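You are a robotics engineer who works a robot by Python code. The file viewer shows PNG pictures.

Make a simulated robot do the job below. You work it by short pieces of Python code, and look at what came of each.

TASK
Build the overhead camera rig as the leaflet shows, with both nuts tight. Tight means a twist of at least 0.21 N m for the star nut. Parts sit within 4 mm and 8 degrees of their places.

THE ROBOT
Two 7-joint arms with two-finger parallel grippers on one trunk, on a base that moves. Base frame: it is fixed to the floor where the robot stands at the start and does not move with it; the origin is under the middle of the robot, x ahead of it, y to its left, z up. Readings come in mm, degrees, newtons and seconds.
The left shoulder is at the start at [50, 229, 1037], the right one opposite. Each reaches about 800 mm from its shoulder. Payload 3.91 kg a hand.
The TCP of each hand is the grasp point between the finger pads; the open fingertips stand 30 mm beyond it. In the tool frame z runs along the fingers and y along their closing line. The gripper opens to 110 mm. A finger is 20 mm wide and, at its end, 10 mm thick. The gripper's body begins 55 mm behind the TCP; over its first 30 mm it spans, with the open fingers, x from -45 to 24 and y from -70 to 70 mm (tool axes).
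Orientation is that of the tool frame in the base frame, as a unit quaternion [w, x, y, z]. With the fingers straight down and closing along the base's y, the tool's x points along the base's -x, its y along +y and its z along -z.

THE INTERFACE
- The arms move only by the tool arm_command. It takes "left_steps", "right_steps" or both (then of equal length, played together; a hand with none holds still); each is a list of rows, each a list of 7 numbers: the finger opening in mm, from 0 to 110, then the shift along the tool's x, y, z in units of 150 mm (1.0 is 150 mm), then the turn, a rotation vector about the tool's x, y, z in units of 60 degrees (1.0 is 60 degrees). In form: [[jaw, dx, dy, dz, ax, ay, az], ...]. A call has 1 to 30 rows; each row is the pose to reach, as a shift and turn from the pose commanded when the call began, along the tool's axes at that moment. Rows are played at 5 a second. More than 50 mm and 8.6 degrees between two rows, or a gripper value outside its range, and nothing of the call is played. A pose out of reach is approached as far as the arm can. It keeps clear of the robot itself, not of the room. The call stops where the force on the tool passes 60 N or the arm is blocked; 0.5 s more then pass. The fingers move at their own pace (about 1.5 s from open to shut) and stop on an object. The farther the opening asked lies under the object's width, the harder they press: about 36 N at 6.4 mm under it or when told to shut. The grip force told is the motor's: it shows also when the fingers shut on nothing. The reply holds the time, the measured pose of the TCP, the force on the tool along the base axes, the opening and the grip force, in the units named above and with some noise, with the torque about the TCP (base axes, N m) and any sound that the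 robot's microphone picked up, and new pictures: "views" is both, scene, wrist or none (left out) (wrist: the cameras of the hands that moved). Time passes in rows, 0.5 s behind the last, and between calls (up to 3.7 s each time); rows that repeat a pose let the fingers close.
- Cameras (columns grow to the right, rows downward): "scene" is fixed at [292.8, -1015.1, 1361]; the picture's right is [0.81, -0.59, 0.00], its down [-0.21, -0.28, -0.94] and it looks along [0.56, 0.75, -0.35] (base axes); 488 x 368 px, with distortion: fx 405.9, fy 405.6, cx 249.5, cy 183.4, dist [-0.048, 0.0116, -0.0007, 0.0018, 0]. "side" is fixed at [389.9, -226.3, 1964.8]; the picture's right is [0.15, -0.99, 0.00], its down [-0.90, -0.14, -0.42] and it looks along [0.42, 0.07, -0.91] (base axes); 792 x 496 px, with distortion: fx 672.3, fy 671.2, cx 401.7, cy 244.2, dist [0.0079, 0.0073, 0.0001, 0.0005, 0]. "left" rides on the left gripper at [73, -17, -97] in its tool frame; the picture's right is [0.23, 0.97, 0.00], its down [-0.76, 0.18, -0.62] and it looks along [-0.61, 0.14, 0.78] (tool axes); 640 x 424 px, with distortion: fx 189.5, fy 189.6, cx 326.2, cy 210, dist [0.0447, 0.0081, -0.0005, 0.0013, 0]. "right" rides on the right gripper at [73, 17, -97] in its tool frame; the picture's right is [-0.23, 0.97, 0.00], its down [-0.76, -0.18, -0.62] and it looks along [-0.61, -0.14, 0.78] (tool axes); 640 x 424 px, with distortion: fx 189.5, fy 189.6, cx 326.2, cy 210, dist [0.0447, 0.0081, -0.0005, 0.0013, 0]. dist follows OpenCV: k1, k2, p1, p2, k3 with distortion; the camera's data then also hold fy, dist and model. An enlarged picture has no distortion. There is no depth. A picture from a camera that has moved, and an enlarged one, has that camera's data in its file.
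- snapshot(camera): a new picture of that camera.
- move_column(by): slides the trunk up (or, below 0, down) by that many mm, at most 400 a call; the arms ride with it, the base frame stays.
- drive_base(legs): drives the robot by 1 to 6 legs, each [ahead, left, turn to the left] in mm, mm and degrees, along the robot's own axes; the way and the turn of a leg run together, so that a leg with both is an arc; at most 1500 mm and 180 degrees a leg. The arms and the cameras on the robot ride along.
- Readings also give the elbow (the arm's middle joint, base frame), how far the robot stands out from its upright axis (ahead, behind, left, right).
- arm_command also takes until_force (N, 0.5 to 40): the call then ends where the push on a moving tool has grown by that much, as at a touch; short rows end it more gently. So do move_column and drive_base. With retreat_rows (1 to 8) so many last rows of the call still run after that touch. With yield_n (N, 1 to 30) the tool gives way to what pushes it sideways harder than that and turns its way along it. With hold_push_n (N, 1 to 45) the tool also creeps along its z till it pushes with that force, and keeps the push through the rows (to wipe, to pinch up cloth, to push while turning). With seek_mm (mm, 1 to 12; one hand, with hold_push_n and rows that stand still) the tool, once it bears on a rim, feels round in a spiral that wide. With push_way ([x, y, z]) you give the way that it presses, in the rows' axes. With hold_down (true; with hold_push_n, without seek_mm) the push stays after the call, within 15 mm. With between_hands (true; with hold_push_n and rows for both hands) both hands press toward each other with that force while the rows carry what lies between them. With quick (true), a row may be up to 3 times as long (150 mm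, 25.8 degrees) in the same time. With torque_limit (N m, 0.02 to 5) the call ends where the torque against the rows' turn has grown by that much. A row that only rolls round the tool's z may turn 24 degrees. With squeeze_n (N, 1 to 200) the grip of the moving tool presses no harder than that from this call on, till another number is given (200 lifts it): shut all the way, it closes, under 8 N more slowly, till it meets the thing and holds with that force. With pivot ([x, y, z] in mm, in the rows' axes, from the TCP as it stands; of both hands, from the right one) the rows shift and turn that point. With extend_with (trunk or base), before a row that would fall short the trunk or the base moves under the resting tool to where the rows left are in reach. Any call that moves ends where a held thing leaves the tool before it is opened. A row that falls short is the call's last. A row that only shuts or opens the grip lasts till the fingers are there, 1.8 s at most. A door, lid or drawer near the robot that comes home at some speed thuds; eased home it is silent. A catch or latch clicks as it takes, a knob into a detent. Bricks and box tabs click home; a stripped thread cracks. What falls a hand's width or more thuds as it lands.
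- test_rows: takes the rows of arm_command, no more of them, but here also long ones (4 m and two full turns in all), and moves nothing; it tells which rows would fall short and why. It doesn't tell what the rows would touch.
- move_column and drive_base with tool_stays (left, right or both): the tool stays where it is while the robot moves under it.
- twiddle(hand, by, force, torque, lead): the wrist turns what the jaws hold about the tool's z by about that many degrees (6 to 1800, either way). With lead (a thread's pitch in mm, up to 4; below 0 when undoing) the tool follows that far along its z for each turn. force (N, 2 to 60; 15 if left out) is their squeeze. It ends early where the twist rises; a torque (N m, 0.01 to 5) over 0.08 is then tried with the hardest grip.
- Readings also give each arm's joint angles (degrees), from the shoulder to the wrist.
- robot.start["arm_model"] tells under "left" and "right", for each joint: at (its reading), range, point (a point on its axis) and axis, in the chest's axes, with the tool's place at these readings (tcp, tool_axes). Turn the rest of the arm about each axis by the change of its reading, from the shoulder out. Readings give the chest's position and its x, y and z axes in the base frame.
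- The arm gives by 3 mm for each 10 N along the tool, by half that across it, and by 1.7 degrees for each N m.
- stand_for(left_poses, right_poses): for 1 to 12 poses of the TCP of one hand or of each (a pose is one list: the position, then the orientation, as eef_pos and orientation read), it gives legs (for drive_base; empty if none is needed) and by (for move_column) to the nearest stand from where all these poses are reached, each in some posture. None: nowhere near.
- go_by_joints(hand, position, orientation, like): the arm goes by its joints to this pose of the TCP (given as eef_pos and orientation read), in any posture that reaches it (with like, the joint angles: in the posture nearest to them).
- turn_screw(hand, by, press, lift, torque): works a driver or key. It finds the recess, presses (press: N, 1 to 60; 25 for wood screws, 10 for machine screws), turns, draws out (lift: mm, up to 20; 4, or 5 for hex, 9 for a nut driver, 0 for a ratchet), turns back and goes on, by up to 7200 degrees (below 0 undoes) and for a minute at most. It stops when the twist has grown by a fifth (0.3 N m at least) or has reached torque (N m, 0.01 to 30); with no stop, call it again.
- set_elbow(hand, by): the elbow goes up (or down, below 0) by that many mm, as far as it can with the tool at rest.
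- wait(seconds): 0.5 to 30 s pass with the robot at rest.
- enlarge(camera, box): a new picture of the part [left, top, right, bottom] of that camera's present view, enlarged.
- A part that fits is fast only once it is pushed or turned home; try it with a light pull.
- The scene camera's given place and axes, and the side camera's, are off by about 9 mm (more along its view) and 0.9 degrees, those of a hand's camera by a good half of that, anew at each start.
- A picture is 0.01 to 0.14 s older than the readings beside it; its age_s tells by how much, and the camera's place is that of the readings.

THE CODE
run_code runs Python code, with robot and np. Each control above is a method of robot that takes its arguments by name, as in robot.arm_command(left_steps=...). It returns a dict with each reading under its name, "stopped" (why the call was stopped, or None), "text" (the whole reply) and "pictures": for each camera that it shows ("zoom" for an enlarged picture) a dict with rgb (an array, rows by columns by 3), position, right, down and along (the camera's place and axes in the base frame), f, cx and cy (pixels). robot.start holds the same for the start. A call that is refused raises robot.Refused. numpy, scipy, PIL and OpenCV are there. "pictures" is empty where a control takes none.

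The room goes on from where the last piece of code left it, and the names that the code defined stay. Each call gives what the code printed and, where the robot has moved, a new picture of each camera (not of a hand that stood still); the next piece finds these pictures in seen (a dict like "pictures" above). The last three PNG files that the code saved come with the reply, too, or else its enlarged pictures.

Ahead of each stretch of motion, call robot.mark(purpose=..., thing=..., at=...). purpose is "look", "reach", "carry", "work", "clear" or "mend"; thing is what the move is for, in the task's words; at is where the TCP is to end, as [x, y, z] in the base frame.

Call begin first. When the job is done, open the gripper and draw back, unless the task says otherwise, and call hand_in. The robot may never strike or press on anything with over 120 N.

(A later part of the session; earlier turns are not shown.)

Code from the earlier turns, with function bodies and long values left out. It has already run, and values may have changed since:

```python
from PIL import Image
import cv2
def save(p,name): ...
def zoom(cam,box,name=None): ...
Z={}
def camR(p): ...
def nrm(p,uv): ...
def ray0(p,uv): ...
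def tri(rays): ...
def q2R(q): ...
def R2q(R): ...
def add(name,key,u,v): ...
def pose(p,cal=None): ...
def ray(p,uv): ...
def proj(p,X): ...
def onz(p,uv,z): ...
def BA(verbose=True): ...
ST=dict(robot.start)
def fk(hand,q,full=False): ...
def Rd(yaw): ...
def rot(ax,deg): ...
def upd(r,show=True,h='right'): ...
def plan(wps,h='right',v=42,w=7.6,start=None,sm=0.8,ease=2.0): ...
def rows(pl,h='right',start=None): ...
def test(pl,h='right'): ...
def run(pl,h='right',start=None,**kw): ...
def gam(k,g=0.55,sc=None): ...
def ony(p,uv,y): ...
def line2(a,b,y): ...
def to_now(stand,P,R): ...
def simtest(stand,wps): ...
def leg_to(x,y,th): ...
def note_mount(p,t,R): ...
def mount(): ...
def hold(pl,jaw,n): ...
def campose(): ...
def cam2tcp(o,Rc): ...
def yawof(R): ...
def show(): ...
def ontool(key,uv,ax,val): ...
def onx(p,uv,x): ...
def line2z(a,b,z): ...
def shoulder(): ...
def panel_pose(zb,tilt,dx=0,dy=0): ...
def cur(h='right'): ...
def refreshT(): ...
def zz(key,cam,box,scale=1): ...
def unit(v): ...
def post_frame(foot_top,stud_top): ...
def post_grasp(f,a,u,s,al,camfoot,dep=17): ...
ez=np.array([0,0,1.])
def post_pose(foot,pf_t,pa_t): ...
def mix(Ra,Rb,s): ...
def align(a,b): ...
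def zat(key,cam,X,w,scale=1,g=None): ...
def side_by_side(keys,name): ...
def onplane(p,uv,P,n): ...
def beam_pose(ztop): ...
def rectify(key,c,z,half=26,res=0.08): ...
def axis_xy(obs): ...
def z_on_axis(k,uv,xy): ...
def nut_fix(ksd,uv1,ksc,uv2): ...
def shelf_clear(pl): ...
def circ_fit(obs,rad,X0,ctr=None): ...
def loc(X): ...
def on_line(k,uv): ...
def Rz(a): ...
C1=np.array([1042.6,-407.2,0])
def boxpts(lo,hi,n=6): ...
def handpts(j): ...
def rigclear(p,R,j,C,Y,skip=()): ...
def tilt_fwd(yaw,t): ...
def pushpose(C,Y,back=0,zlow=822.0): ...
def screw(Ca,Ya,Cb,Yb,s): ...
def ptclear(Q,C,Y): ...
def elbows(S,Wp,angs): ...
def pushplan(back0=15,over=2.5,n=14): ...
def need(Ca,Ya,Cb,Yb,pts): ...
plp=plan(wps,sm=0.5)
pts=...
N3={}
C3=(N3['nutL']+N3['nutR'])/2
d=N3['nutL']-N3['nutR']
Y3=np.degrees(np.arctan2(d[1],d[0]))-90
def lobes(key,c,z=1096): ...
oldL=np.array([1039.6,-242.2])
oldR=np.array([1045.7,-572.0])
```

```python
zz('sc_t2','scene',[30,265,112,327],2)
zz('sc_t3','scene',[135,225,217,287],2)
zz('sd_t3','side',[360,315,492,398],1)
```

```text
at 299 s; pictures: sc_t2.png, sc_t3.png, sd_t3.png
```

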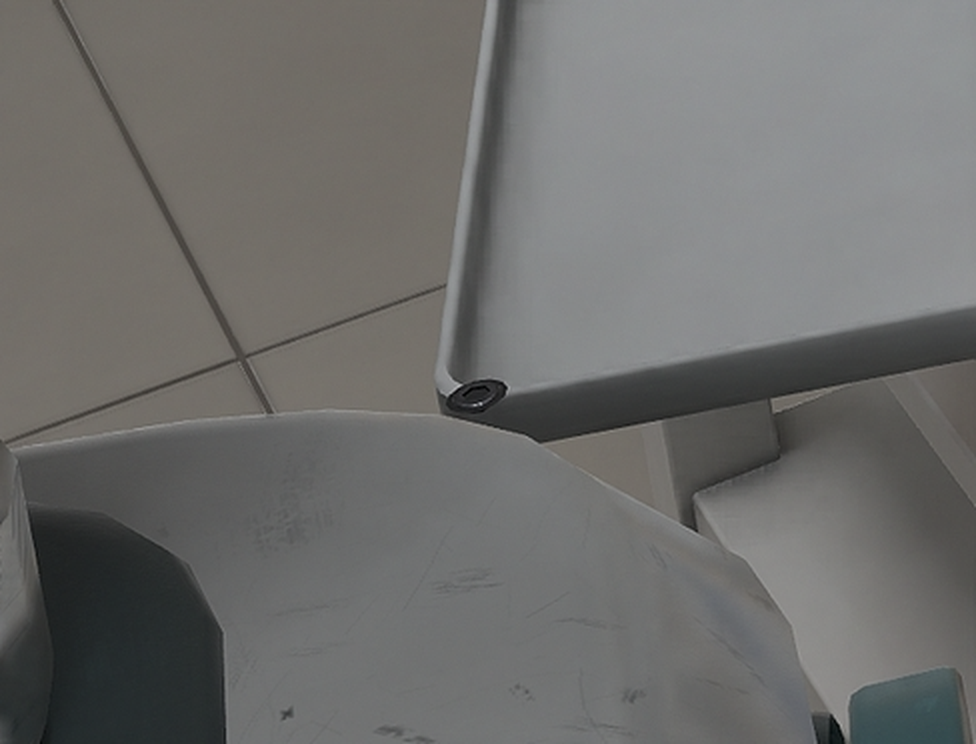

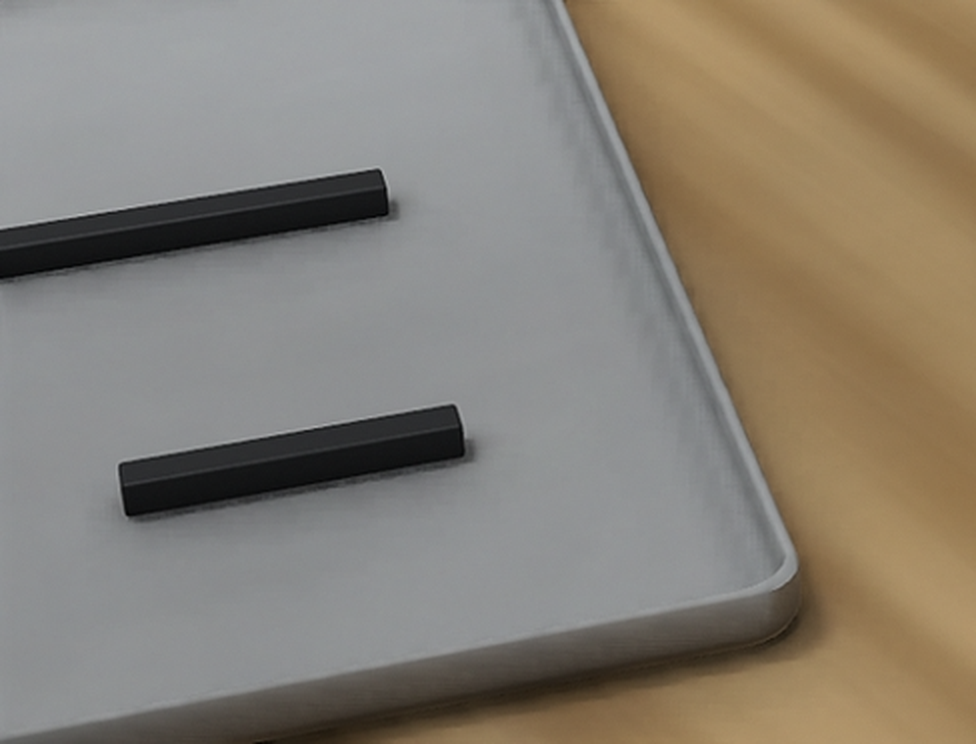

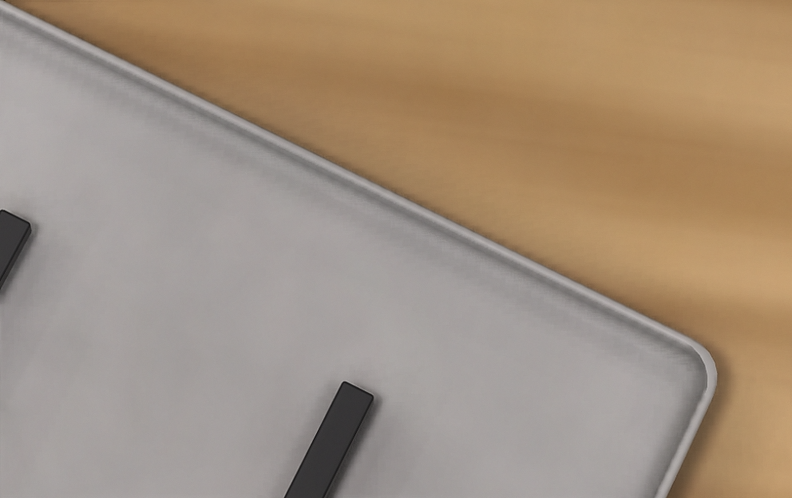

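```python
zz('sc_t4','scene',[0,250,156,368],2)
im=Image.fromarray(Z['sc_n0']['rgb']).crop((0,250,156,368)).resize((936,708),Image.LANCZOS); im.save('old_crop.png')
print(ST['chest position'])
```

```text
[262.5, -360.9, 1224.2]
at 299 s; pictures: sc_t4.png, old_crop.png
```

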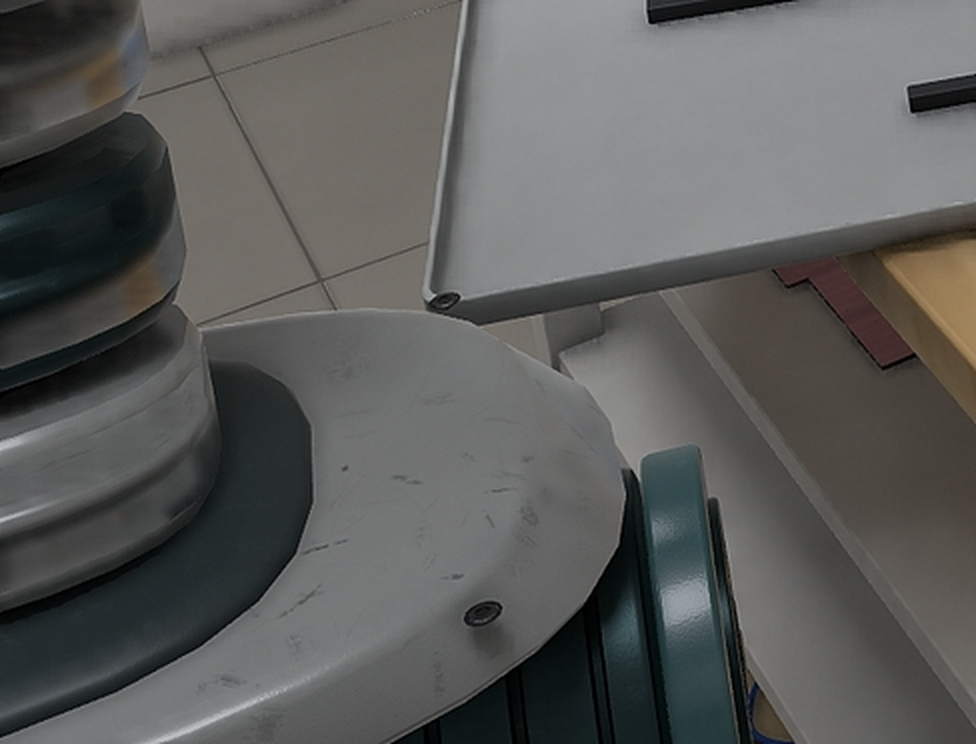

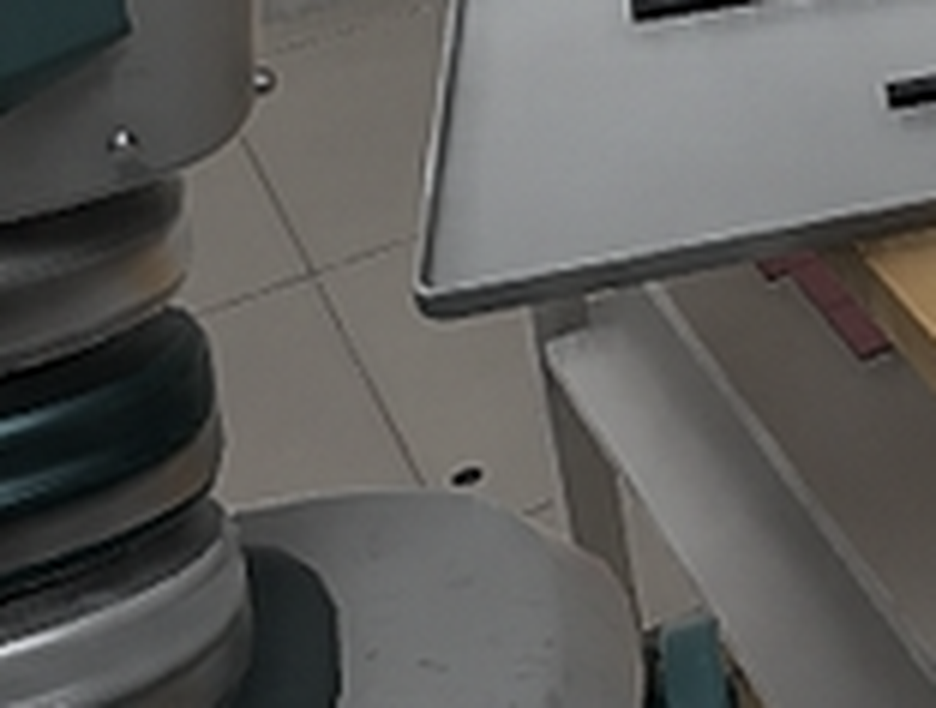

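```python
dzc=1224.8-1165.0
for nm,o,n in (('screw',(77.4,328.9),(445,299)),('cap',(118.8,352.4),(697,447)),('edge',(104.5,350.5),(608,425))):
    r0=ray('sc_n0',o); r1=ray('sc_t4',n)
    X,e=tri([(r0[0]+dzc*ez,r0[1]),r1]); print(nm,np.round(X),np.round(e,1),'robot frame',np.round(Rz(79.6).T@(X-[261.3,-363.2,0])))
# tray rim lines now
far=[onz('sd_t1',u,834) for u in ((480,87),(940,315),(1400,541))]; print(np.round(far,1))
far3=[onz('sd_t3',u,834) for u in ((20,13),(350,175),(680,335))]; print(np.round(far3,1))
for k,(a_,b_) in {'r1F':((665,313),(909,282)),'r1N':((460,649),(416,352)),'r2F':((961,462),(969,469)),'r2N':((765,816),(416,557)),'r3F':((1187,576),(1024,639)),'r3N':((1113,720),(783,681))}.items():
    X,e=tri([ray('sd_t1',a_),ray('sc_t1',b_)]); print(k,np.round(X,1),np.round(e,1))
cn=np.array([onz('sd_t1',u,834) for u in ((455,82),(1421,562),(75,645))]); print(np.round(cn,1))
co=np.array([onz('sd_all',u,834) for u in ((455,461),(980,553),(348,770))]); print(np.round(co,1))
for c_ in (cn,co):
    d=c_[0]-c_[1]; print((c_[1]+c_[2])/2,np.degrees(np.arctan2(d[1],d[0]))-90,np.linalg.norm(d),np.linalg.norm(c_[0]-c_[2]))
print('rail bottom',np.round(onx('sc_t3',(464,456),onz('sd_t3',(374,395),831.5)[0]),1))
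```

```text
screw [ 375. -425.  969.] [0.6 0.6] robot frame [ -41. -123.  969.]
cap [ 417. -489.  943.] [0.6 0.6] robot frame [ -96. -176.  943.]
edge [ 395. -499.  967.] [0.2 0.2] robot frame [-109. -156.  967.]
[[ 832.3  142.9  834. ]
 [ 755.9  -86.9  834. ]
 [ 686.  -299.8  834. ]]
[[ 751.9  -98.1  834. ]
 [ 718.3 -200.6  834. ]
 [ 686.4 -299.6  834. ]]
r1F [738.3  34.4 832.5] [0.4 0.4]
r1N [578.9  86.5 833.2] [0.9 0.9]
r2F [ 691.5 -107.9  833.3] [0.1 0.1]
r2N [532.1 -54.8 833.5] [0.5 0.5]
r3F [ 657.5 -211.9  833.1] [0.2 0.2]
r3N [ 592.5 -190.   833.1] [0.3 0.3]
[[ 833.   155.   834. ]
 [ 678.3 -309.6  834. ]
 [ 556.5  246.9  834. ]]
[[ 882.6  182.2  834. ]
 [ 865.1 -308.7  834. ]
 [ 588.6  195.8  834. ]]
[617.4 -31.4 834. ] -18.412777113153837 489.6567826375922 291.3523302666237
[726.9 -56.5 834. ] -2.0419569575618794 491.20305078348684 294.3636618270717
rail bottom [ 656.8 -215.8  824.1]
at 299 s; pictures: none, as the robot has not moved
```

```python
T0=np.array([617.4,-31.4,0]); A0=-18.3; T1=np.array([726.0,-56.5,0]); A1=-2.0
models={'corners':[(x,y) for x in(-150,150) for y in(-249,249)],'clipped':[(150,249),(150,-249),(-150,249),(-150,200),(5,-249)],'uni':[(x,y) for x in np.linspace(-140,140,10) for y in np.linspace(-240,240,19)]}
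for nm,pp_ in models.items():
    F,m=need(T0,A0,T1,A1,pp_); print(nm,np.round(F,2),'y at x=150:',round((150*F[1]-m)/F[0]),' at x=80:',round((80*F[1]-m)/F[0]))
print('r3F',Rz(A0).T@(np.array([657.5,-211.9,0])-T0),'r3N',Rz(A0).T@(np.array([592.5,-190,0])-T0),'rim',Rz(A0).T@(np.array([718.3,-200.6,0])-T0))
r3c=[onz('sd_t3',u,833) for u in ((343,381),(374,395))]; print(np.round(r3c,1),[np.round(Rz(A0).T@(X-T0),1) for X in r3c])
Pc,Rc=plp[-1][:2]
def traypose(T,A,q,dyaw,z): 
    p=T+Rz(A)@np.r_[q,0]; p[2]=z; return p,Rd(A+dyaw)
for nm,q,dy in (('rail',(78,-158),0),('rim',(149,-175),90)):
    g,Rg=traypose(T0,A0,q,dy,856.5)
    back=Pc-60*(Rz(-45)@np.array([1,0,0.]))+np.array([0,0,14])
    pl=plan([(back,Rc,110,30),(g+[20,0,45],Rg,30),(g+[0,0,16],Rg,30,20)],start=(Pc,Rc))
    pe=[traypose(*screw(T0,A0,T1,A1,s),q,dy,856.5)+(0,) for s in np.linspace(0,1,5)]
    print(nm,np.round(g),len(pl)); test(pl+pe)
```

```text
corners [ 0.8 -0. ] y at x=150: -134  at x=80: -130
clipped [ 0.8 -0.1] y at x=150: -104  at x=80: -94
uni [ 1.  -0.1] y at x=150: -35  at x=80: -31
r3F [  94.7 -158.8    0. ] r3N [  26.2 -158.4    0. ] rim [ 148.9 -129.     0. ]
[[ 659.1 -207.2  833. ]
 [ 656.5 -216.4  833. ]] [array([  94.8, -153.8,  833. ]), array([  95.2, -163.4,  833. ])]
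rail [ 642. -206.  856.] 13
18 rows: every row is in reach
rim [ 704. -244.  856.] 22
27 rows: every row is in reach
at 299 s; pictures: scene, side
```

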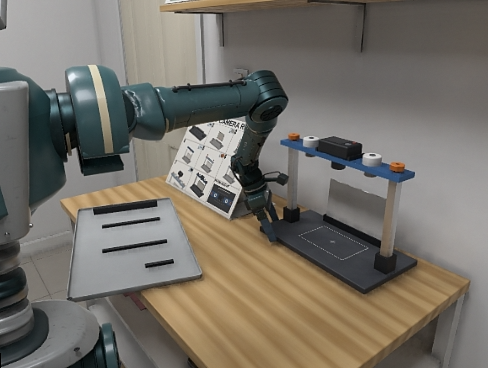

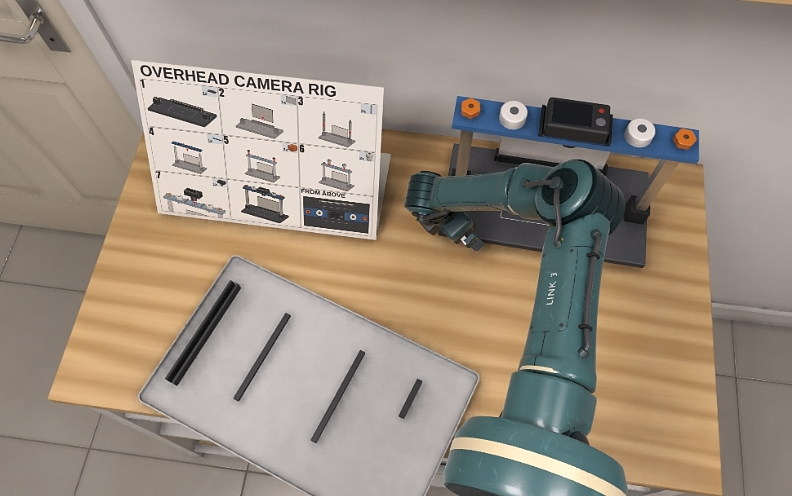

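```python
qg=(148.9,-120)
g,Rg=traypose(T0,A0,qg,90,856.5)
back=Pc-62*(Rz(-38)@np.array([1,0,0.]))+np.array([0,0,14])
pl=plan([(back,Rc,110,25),(np.array([830,-195,905.]),mix(Rc,Rg,0.45),70),(g+[0,0,40],Rg,26)],start=(Pc,Rc),w=8.2)
def leafclear(p,R,j):
    Q=np.concatenate(list(handpts(j).values()))@R.T+p
    dx=np.maximum(0,(915+(Q[:,2]-817)*0.5-Q[:,0])*0.894); dy=np.maximum(0,-90-Q[:,1]); dz=np.maximum(0,Q[:,2]-1087)
    return round(np.sqrt(dx**2+dy**2+dz**2).min())
for p_,R_,j_ in pl: print(np.round(p_),rigclear(p_,R_,j_,C3,Y3),leafclear(p_,R_,j_))
robot.mark(purpose='mend',thing='tray (grip its rim to slide it back onto the bench)',at=g.tolist())
if test(pl).startswith('every') and min(leafclear(*x) for x in pl)>25 and min(rigclear(*x,C3,Y3)[0] for x in pl[4:])>20:
    r=run(pl,start=(Pc,Rc)); show(); print(g)
```

```text
[ 961. -243.  854.] (np.float64(0.0), 'fA', 'base') 49
[ 947. -232.  858.] (np.float64(0.0), 'fB', 'base') 43
[ 929. -219.  864.] (np.float64(12.9), 'fB', 'base') 39
[ 912. -210.  869.] (np.float64(24.4), 'fB', 'base') 48
[ 898. -206.  875.] (np.float64(31.7), 'fB', 'base') 56
[ 884. -204.  881.] (np.float64(39.9), 'fB', 'base') 64
[ 871. -202.  887.] (np.float64(54.3), 'fB', 'base') 72
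[ 858. -199.  893.] (np.float64(71.3), 'fB', 'base') 80
[ 844. -197.  898.] (np.float64(81.7), 'fA', 'base') 93
[ 831. -196.  903.] (np.float64(90.7), 'fA', 'base') 109
[ 817. -195.  904.] (np.float64(99.1), 'fA', 'base') 118
[ 803. -194.  903.] (np.float64(108.1), 'fA', 'base') 128
[ 790. -194.  902.] (np.float64(118.5), 'fA', 'base') 138
[ 776. -194.  901.] (np.float64(130.4), 'fA', 'base') 141
[ 762. -193.  900.] (np.float64(143.7), 'fA', 'base') 145
[ 749. -193.  899.] (np.float64(158.4), 'fA', 'base') 153
[ 735. -192.  898.] (np.float64(172.4), 'body', 'base') 164
[ 725. -192.  897.] (np.float64(177.0), 'body', 'base') 175
[ 721. -192.  896.] (np.float64(178.8), 'body', 'base') 179
19 rows: every row is in reach
time_s: 303.2 | right_eef_pos: [720.3, -192.5, 897.0] | right_orientation: [0.001, 0.809, 0.588, 0.003] | right_ft_force: [0.4, 0.6, 0.0] | right_wrist_torque: [0.01, -0.02, 0.0] | right_finger_gap: 27.5 | right_finger_force: 0.0 | right_joint angles: [-27.0, 121.2, -27.4, 127.4, -101.4, 28.5, 51.8] | right_elbow: [779.9, -320.4, 1350.9] | right joints allow a turn about the tool's z of: [120.0, -300.0] | trunk travel left (down, up): [-445.0, 58.0] | robot x, y, heading: [261.3, -363.1, 79.6] | stands out: [479.0, 295.0, 496.0, 569.0] | chest position: [264.6, -361.2, 1224.6] | stops so far: 2, the hardest at 76 N
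TCP [ 720.5 -192.   897.2] yaw 71.99 z [0.004, 0.0014, -1.0] gap 27.5
[ 721.1 -192.1  856.5]
at 303 s; pictures: scene, right, side
```

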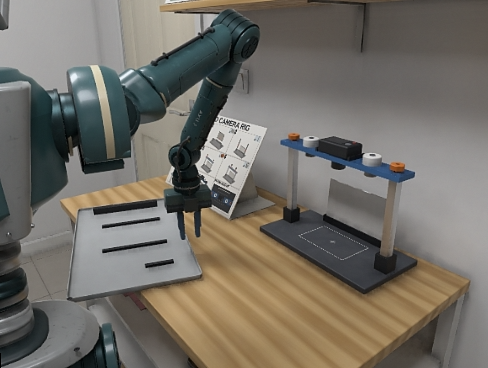

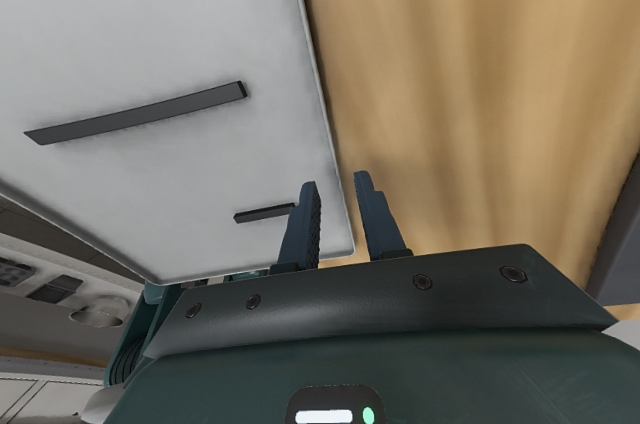

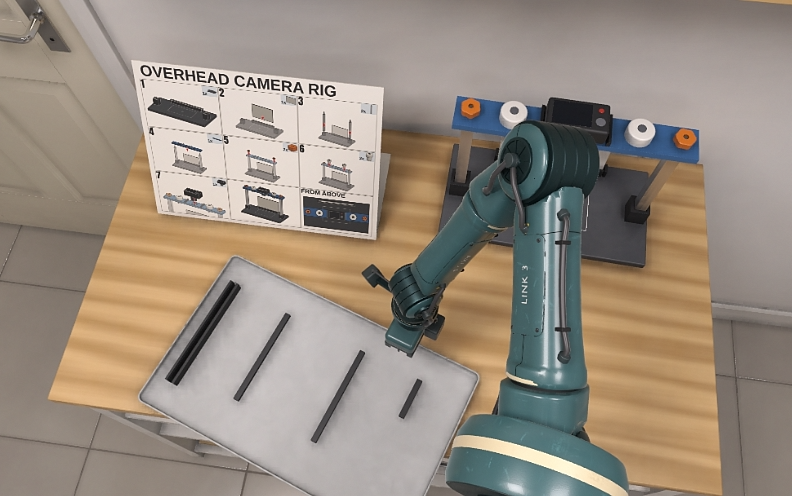

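```python
g,Rg=traypose(T0,A0,qg,90,856.3)
pl=plan([(g,Rg,22)],v=16,ease=1.5); pl=hold(pl,0,1)
r=run(pl,squeeze_n=200); show()
zat('sc_t5','scene',g-[0,0,15],82,2)
```

```text
time_s: 305.1 | right_eef_pos: [721.6, -192.3, 856.1] | right_orientation: [-0.001, 0.811, 0.585, -0.004] | right_ft_force: [0.1, 0.1, 0.3] | right_wrist_torque: [-0.04, -0.03, 0.08] | right_finger_gap: 2.8 | right_finger_force: 35.9 | right_joint angles: [-36.6, 112.6, -19.5, 122.2, -108.0, 31.9, 53.7] | right_elbow: [799.0, -324.4, 1300.5] | right joints allow a turn about the tool's z of: [120.0, -300.0] | trunk travel left (down, up): [-445.0, 58.0] | robot x, y, heading: [261.3, -363.1, 79.6] | stands out: [479.0, 295.0, 496.0, 587.0] | chest position: [264.6, -361.2, 1224.6] | stops so far: 2, the hardest at 76 N
TCP [ 721.5 -192.1  855.8] yaw 71.65 z [-0.0064, -0.003, -1.0] gap 2.8
at 305 s; pictures: scene, right, side, sc_t5.png
```

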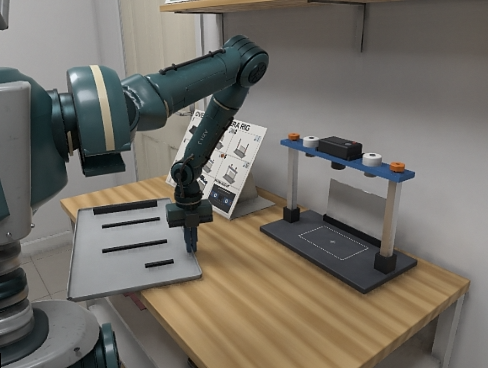

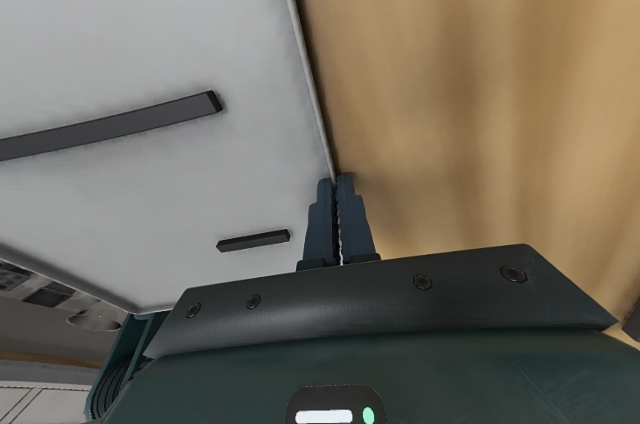

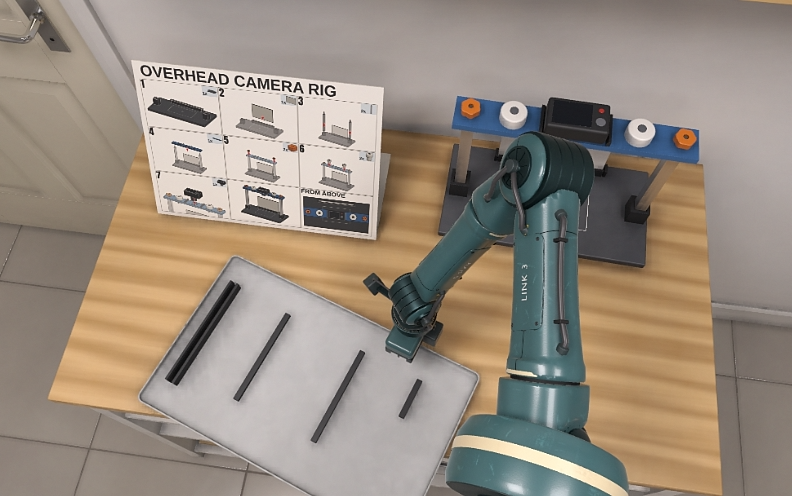

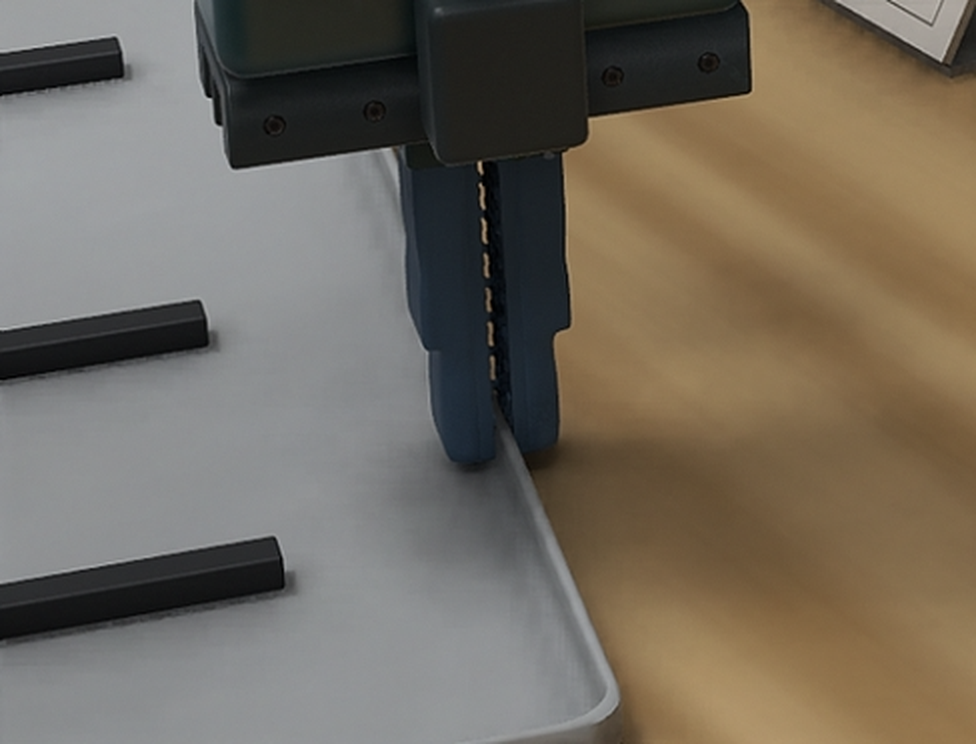

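```python
gE,RE=traypose(T1,A1,qg,90,856.3)
robot.mark(purpose='mend',thing='tray (slide it back to its place)',at=gE.tolist())
pl=plan([traypose(*screw(T0,A0,T1,A1,s),qg,90,856.3)+(0,) for s in np.linspace(0,0.78,6)[1:]],start=(g,Rg),v=10,sm=0.5)
r=run(pl,start=(g,Rg)); show(); last=pl[-1][:2]; print(last[0])
zz('sd_t6','side',[120,215,520,466],2)
```

```text
time_s: 308.2 | right_eef_pos: [839.2, -186.8, 856.4] | right_orientation: [0.0, 0.741, 0.671, -0.004] | right_ft_force: [-1.3, -0.4, 0.3] | right_wrist_torque: [-0.06, 0.01, 0.01] | right_finger_gap: 2.7 | right_finger_force: 36.2 | right_joint angles: [-28.3, 108.5, -26.8, 100.9, -76.3, 33.4, -1.3] | right_elbow: [802.6, -353.8, 1293.1] | right joints allow a turn about the tool's z of: [280.0, -170.0] | trunk travel left (down, up): [-445.0, 58.0] | robot x, y, heading: [261.3, -363.1, 79.6] | stands out: [479.0, 295.0, 496.0, 592.0] | chest position: [264.5, -361.2, 1224.1] | stops so far: 2, the hardest at 76 N
TCP [ 838.7 -187.1  855.7] yaw 84.36 z [-0.0061, -0.005, -1.0] gap 2.7
[ 838.1 -187.6  856.3]
at 308 s; pictures: scene, right, side, sd_t6.png
```

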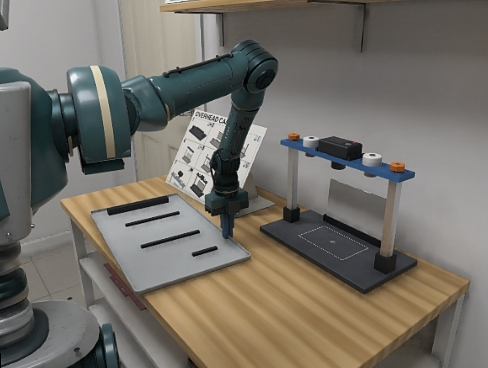

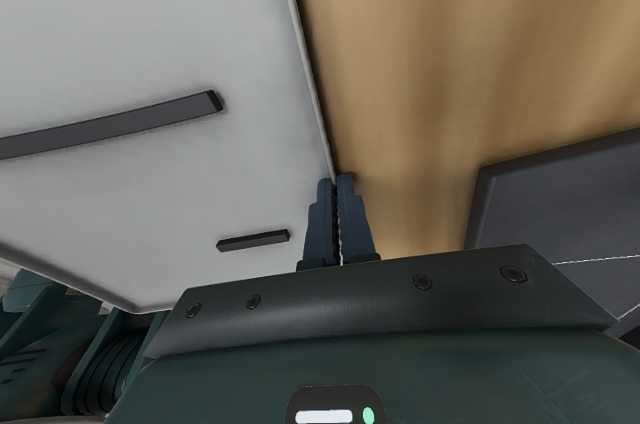

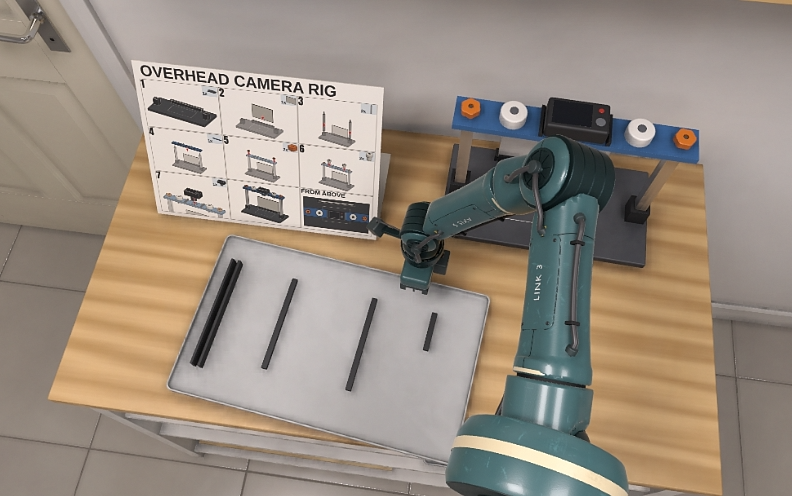

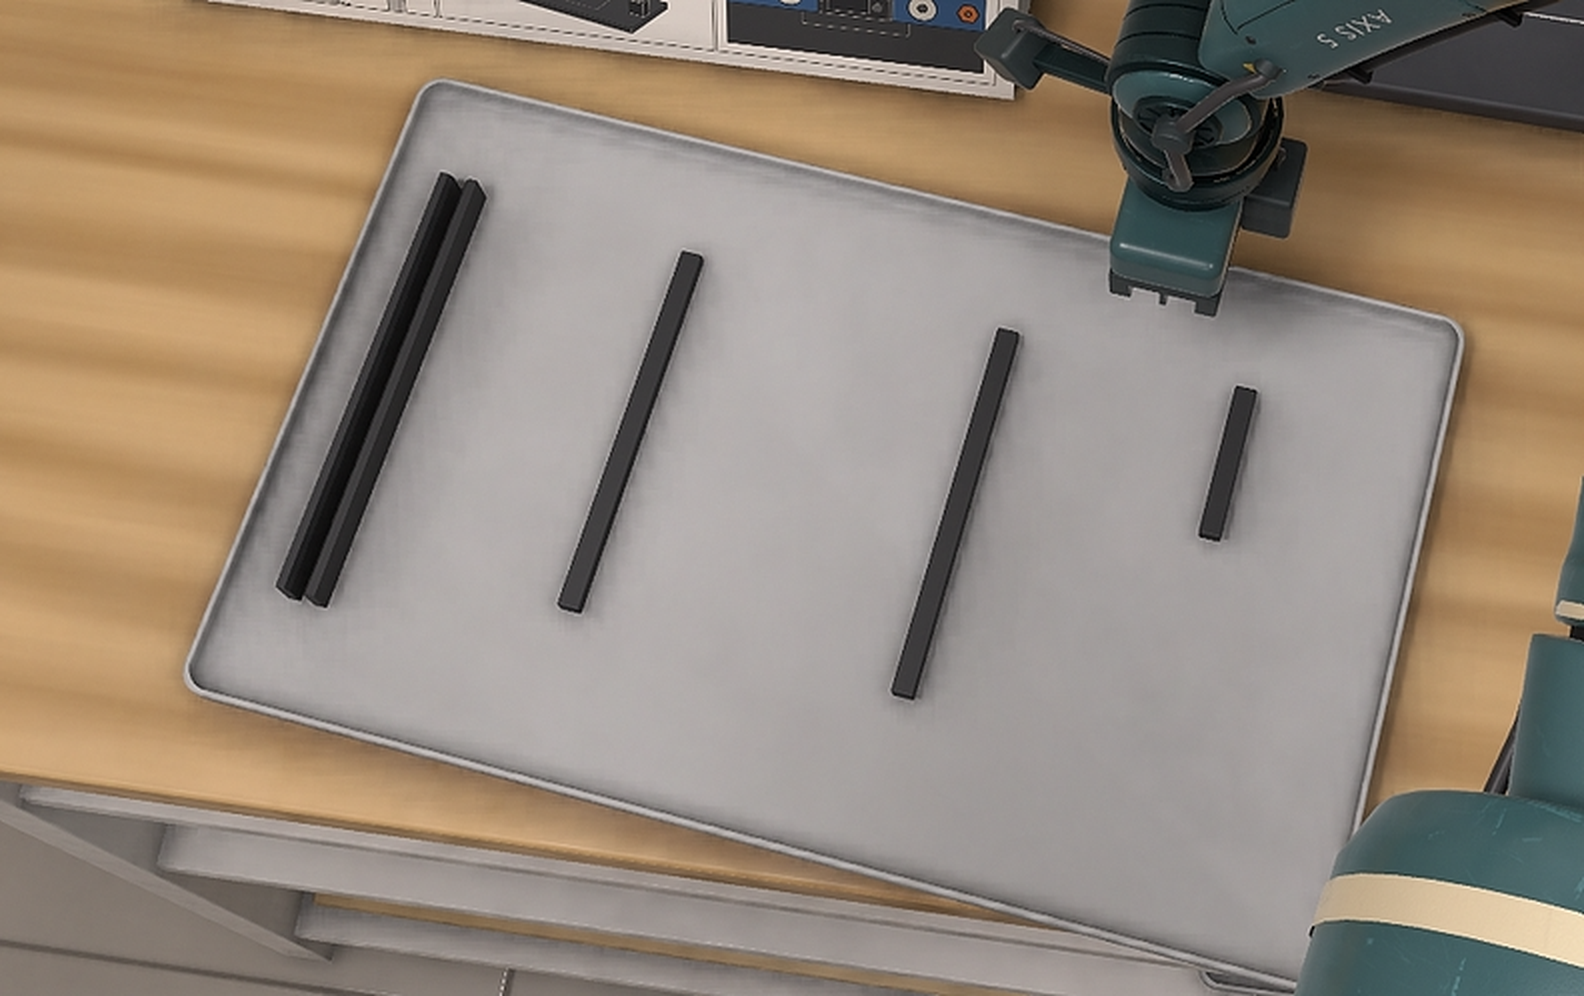

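```python
pl=plan([(gE,RE,0)],start=last,v=10,sm=0.5); pl=hold(hold(pl,0,1),24,1)
print([ (rigclear(*x,C3,Y3)[0],leafclear(*x)) for x in pl[-1:]])
r=run(pl,start=last); show()
zz('sd_t7','side',[120,215,520,466],1)
zz('sd_f1','side',[440,75,720,250],2)
zz('sc_f1','scene',[240,125,460,291],3)
```

```text
[(np.float64(42.1), 48)]
time_s: 310.3 | right_eef_pos: [870.9, -180.2, 855.8] | right_orientation: [0.0, 0.719, 0.695, -0.002] | right_ft_force: [0.1, -0.5, -0.4] | right_mean force: [-0.76, -0.17, 1.09] | right_wrist_torque: [0.04, 0.0, -0.04] | right_finger_gap: 23.8 | right_finger_force: 0.0 | right_joint angles: [-27.6, 104.0, -23.6, 93.1, -73.7, 39.1, -12.7] | right_elbow: [803.8, -361.3, 1275.0] | right joints allow a turn about the tool's z of: [270.0, -160.0] | trunk travel left (down, up): [-445.0, 58.0] | robot x, y, heading: [261.3, -363.1, 79.6] | stands out: [479.0, 295.0, 496.0, 623.0] | chest position: [264.6, -361.1, 1224.1] | stops so far: 2, the hardest at 76 N
TCP [ 870.8 -180.9  855.8] yaw 88.02 z [-0.0033, -0.0035, -1.0] gap 23.8
at 310 s; pictures: scene, right, side, sd_t7.png, sd_f1.png, sc_f1.png
```

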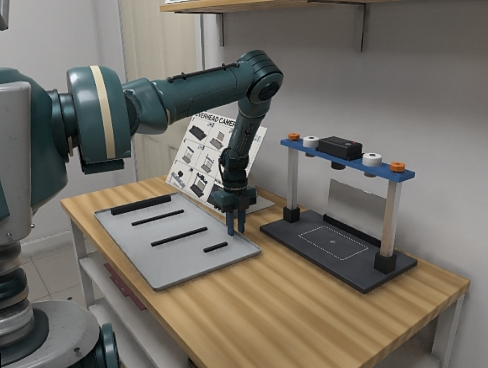

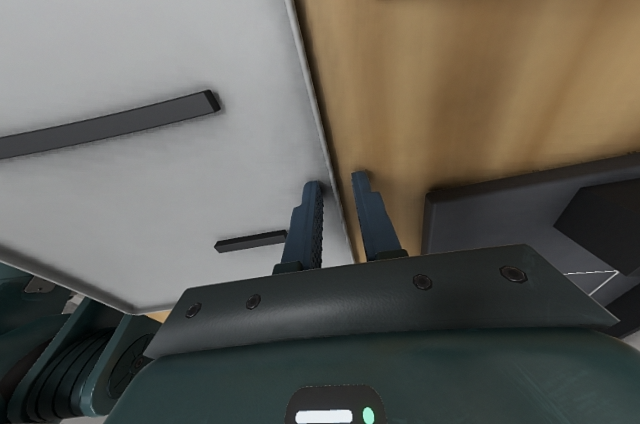

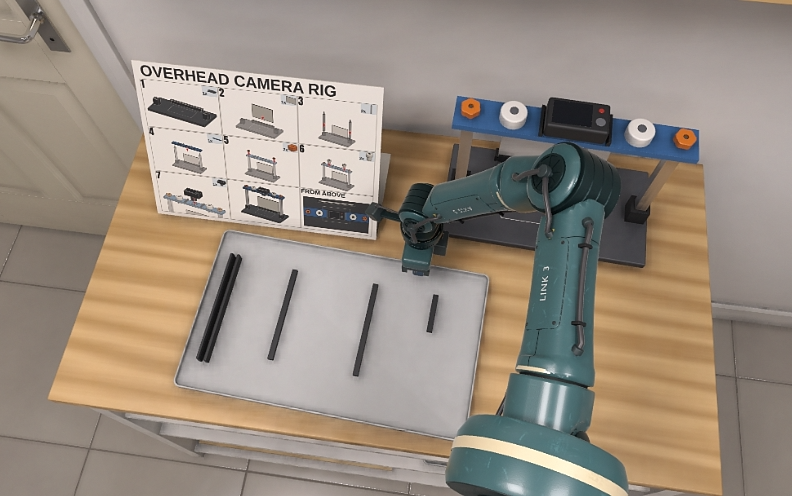

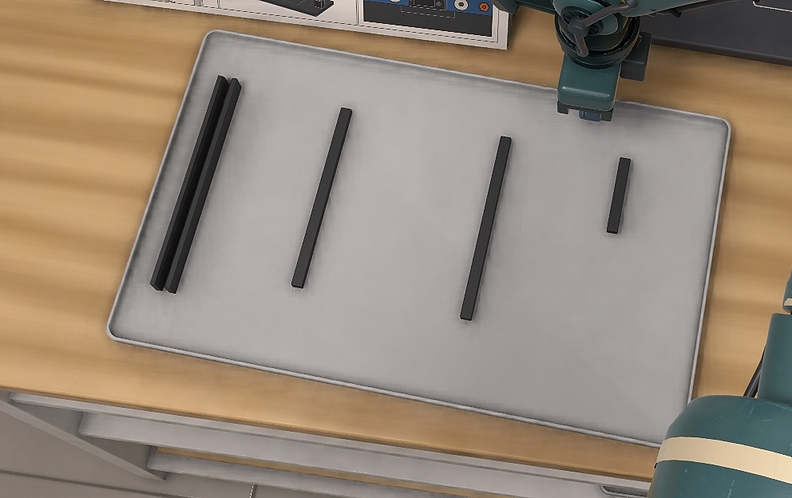

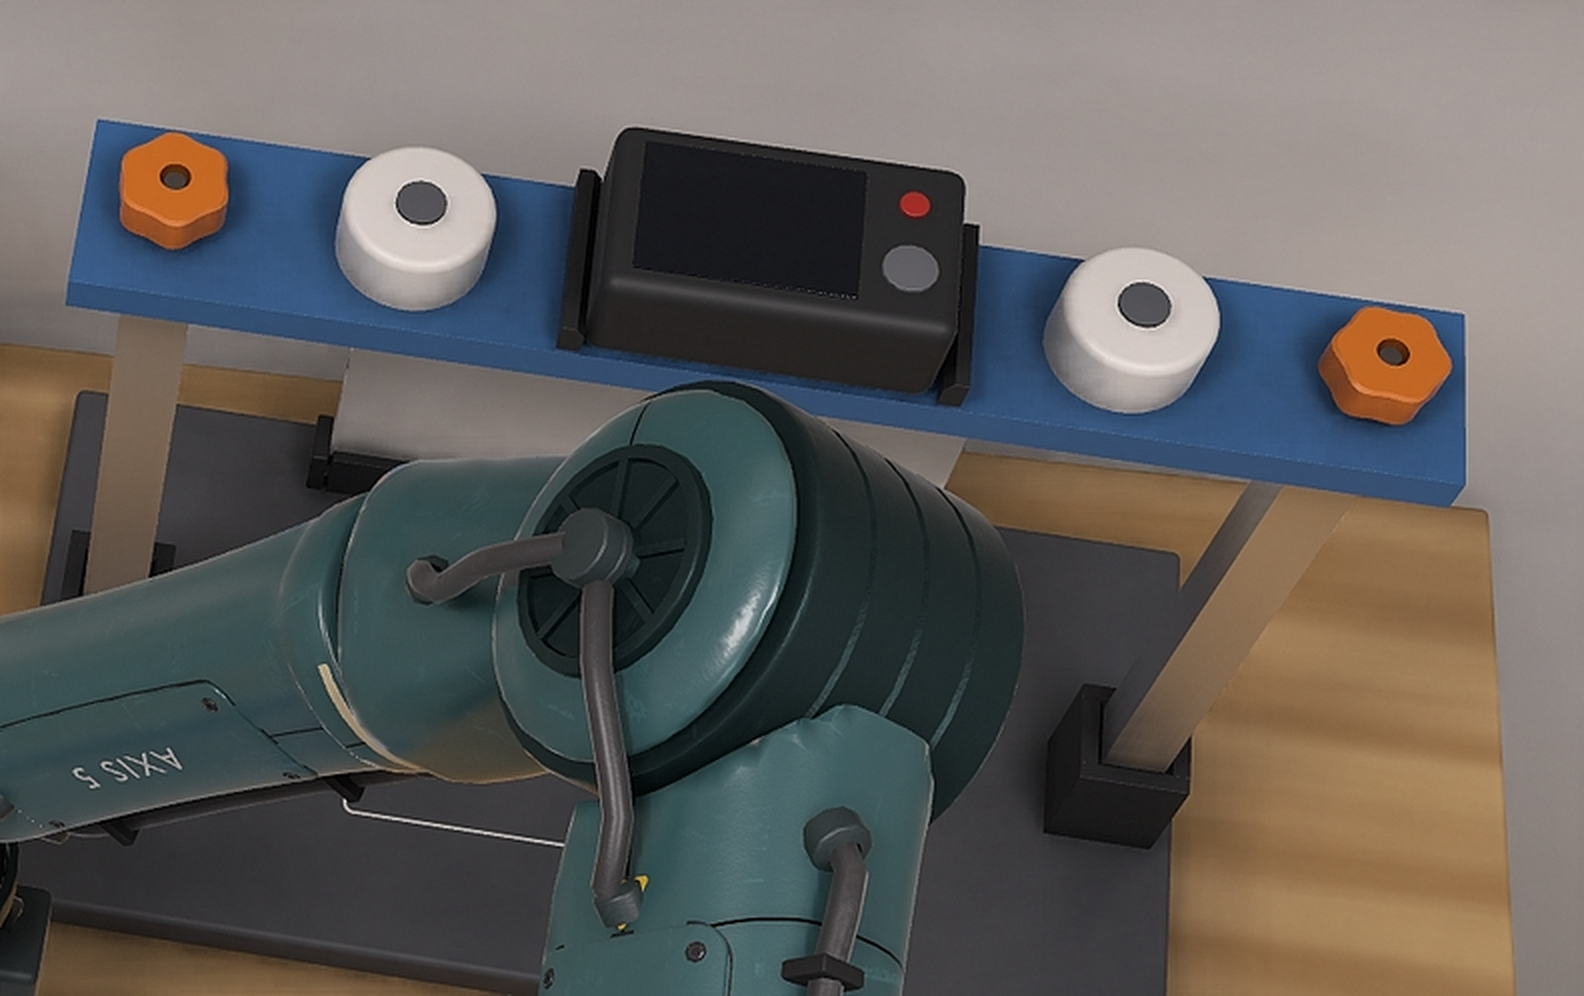

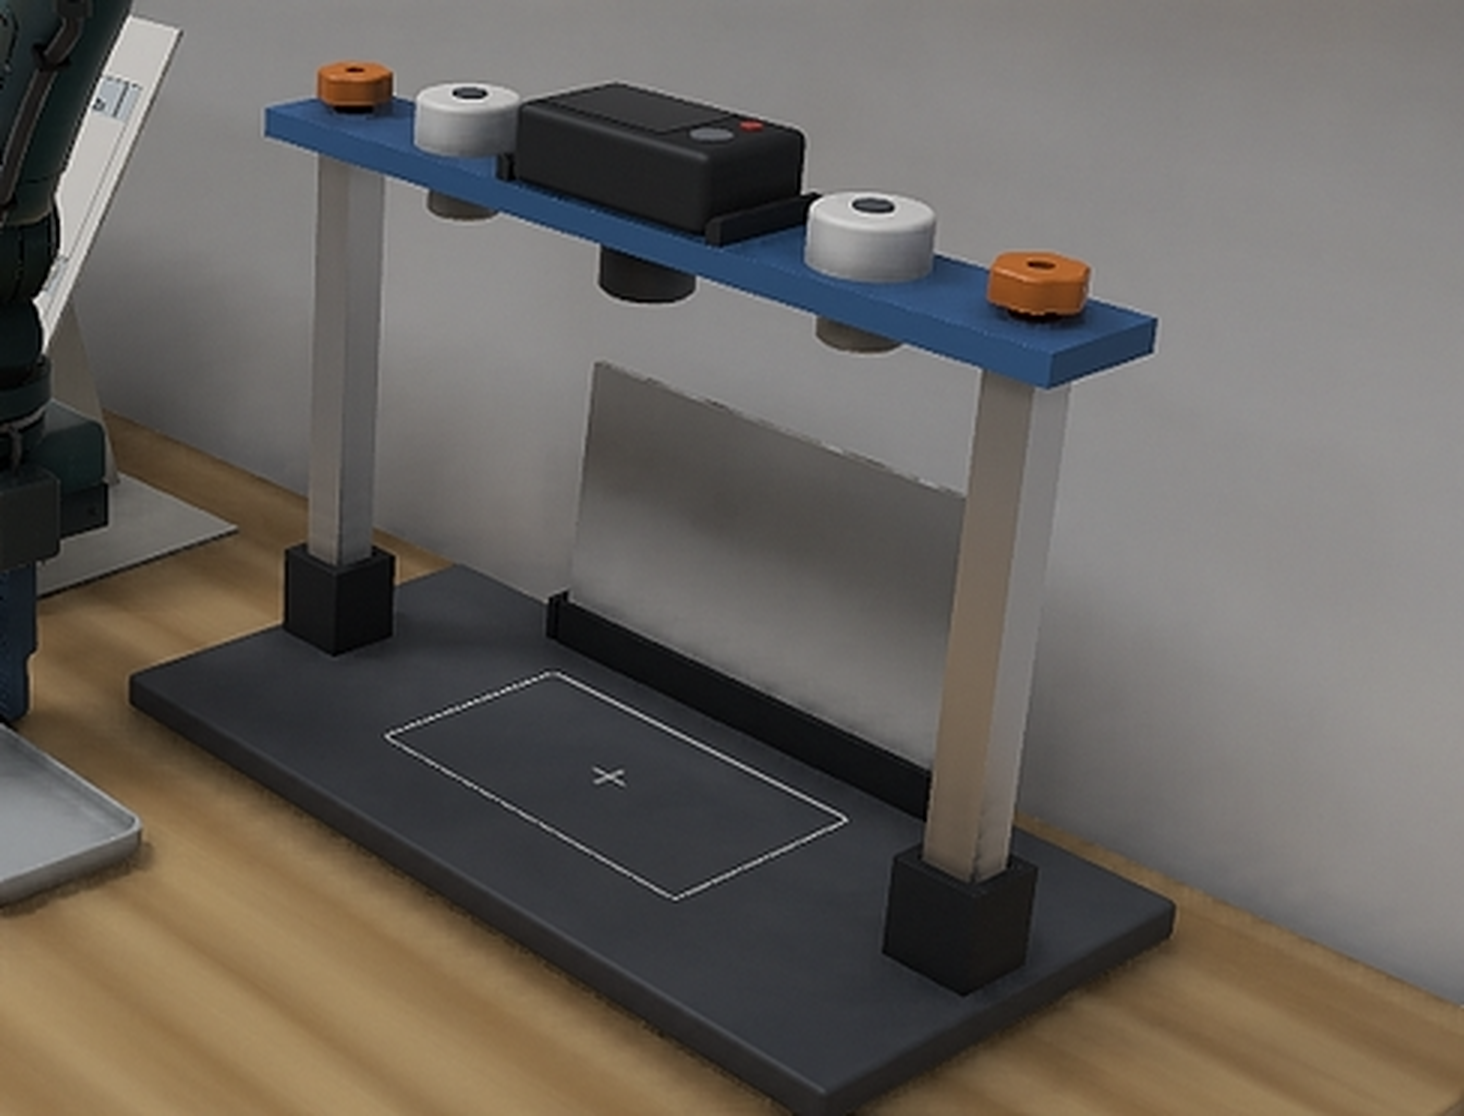

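```python
cn=np.array([onz('sd_t7',u,834) for u in ((209,32),(728,122),(109,335))]); d=cn[0]-cn[1]
print('tray',np.round(cn,1),(cn[1]+cn[2])/2,np.degrees(np.arctan2(d[1],d[0]))-90)
zat('sd_nL4','side',N3['nutL']+[0,-25,0],132,1); zat('sd_nR4','side',N3['nutR']+[0,25,0],132,1)
from scipy.optimize import minimize
from scipy.ndimage import map_coordinates, gaussian_filter
def patch(key,c,yaw,z=1096.0,half=21,res=0.15):
    p=Z[key]; n=int(2*half/res); g_=(np.arange(n)-n/2+.5)*res
    L=np.stack(np.broadcast_arrays(-g_[:,None],-g_[None,:],0.),-1).reshape(-1,3)@Rz(yaw).T+np.r_[c[:2],z]
    uv=((proj(p,L)+.5)/p['scale']-.5).reshape(n,n,2).astype(np.float32)
    return cv2.remap(p['rgb'],uv[...,0],uv[...,1],cv2.INTER_CUBIC)
def outline(key,c,yaw):
    # radius of the far-side silhouette (top edge) against the rig's angle
    im=patch(key,c,yaw,1095.5).astype(float); f=im[...,0]-im[...,2]; n=len(f); th=np.arange(-100,101,2.); rr=np.arange(10,20.5,0.05); out=[]
    vd=np.degrees(np.arctan2(c[1]+226,c[0]-390))-yaw
    for t in th+vd:
        x=rr*np.cos(np.radians(t)); y=rr*np.sin(np.radians(t)); v=map_coordinates(f,[n/2-.5-x/0.15,n/2-.5-y/0.15],order=1)
        mid=(np.median(v[:30])+np.median(v[-25:]))/2; out.append(rr[np.argmax(v<mid)])
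    t=np.radians(th+vd); k=np.abs(th)<=75; A=np.c_[np.ones_like(t),np.cos(t),np.sin(t),np.cos(6*t),np.sin(6*t)][k]
    s=np.linalg.lstsq(A,np.array(out)[k],rcond=None)[0]
    return round(np.degrees(np.arctan2(s[4],s[3]))/6,1),round(np.std(A@s-np.array(out)[k]),2)
old=[k for k in Z if k.startswith('sd_') and list(Z).index('sd_28')<=list(Z).index(k)<list(Z).index('sd_end')]
for k in old:
    for nm,c_ in (('L',oldL),('R',oldR)):
        o=lobes(k,c_)
        if o and o[1]>450: print('before',k,nm,outline(k,c_,1.05))
for k,nm in (('sd_nL3','nutL'),('sd_nL4','nutL'),('sd_n3','nutL'),('sd_f1','nutL'),('sd_nR3','nutR'),('sd_nR4','nutR'),('sd_n3','nutR'),('sd_f1','nutR')): print('now',k,nm,outline(k,N3[nm],Y3))
im=np.r_[np.c_['1',patch('sd_37b',oldL,1.05,half=30),patch('sd_37b',oldR,1.05,half=30)],np.c_['1',patch('sd_f1',N3['nutL'],Y3,half=30),patch('sd_f1',N3['nutR'],Y3,half=30)]]
Image.fromarray(im).save('nuts_cmp.png')
```

```text
tray [[ 878.6  184.6  834. ]
 [ 862.2 -306.3  834. ]
 [ 587.7  193.8  834. ]] [725.  -56.3 834. ] -1.9192354692099656
before sd_28 L (np.float64(10.8), np.float64(0.26))
before sd_nL2 L (np.float64(10.7), np.float64(0.27))
before sd_36 R (np.float64(29.4), np.float64(0.31))
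before sd_37b L (np.float64(10.2), np.float64(0.12))
before sd_37b R (np.float64(26.9), np.float64(0.08))
now sd_nL3 nutL (np.float64(8.8), np.float64(0.04))
now sd_nL4 nutL (np.float64(8.5), np.float64(0.04))
now sd_n3 nutL (np.float64(9.6), np.float64(0.09))
now sd_f1 nutL (np.float64(9.0), np.float64(0.09))
now sd_nR3 nutR (np.float64(25.1), np.float64(0.08))
now sd_nR4 nutR (np.float64(25.0), np.float64(0.08))
now sd_n3 nutR (np.float64(25.3), np.float64(0.13))
now sd_f1 nutR (np.float64(25.4), np.float64(0.11))
at 310 s; pictures: sd_nL4.png, sd_nR4.png, nuts_cmp.png
```

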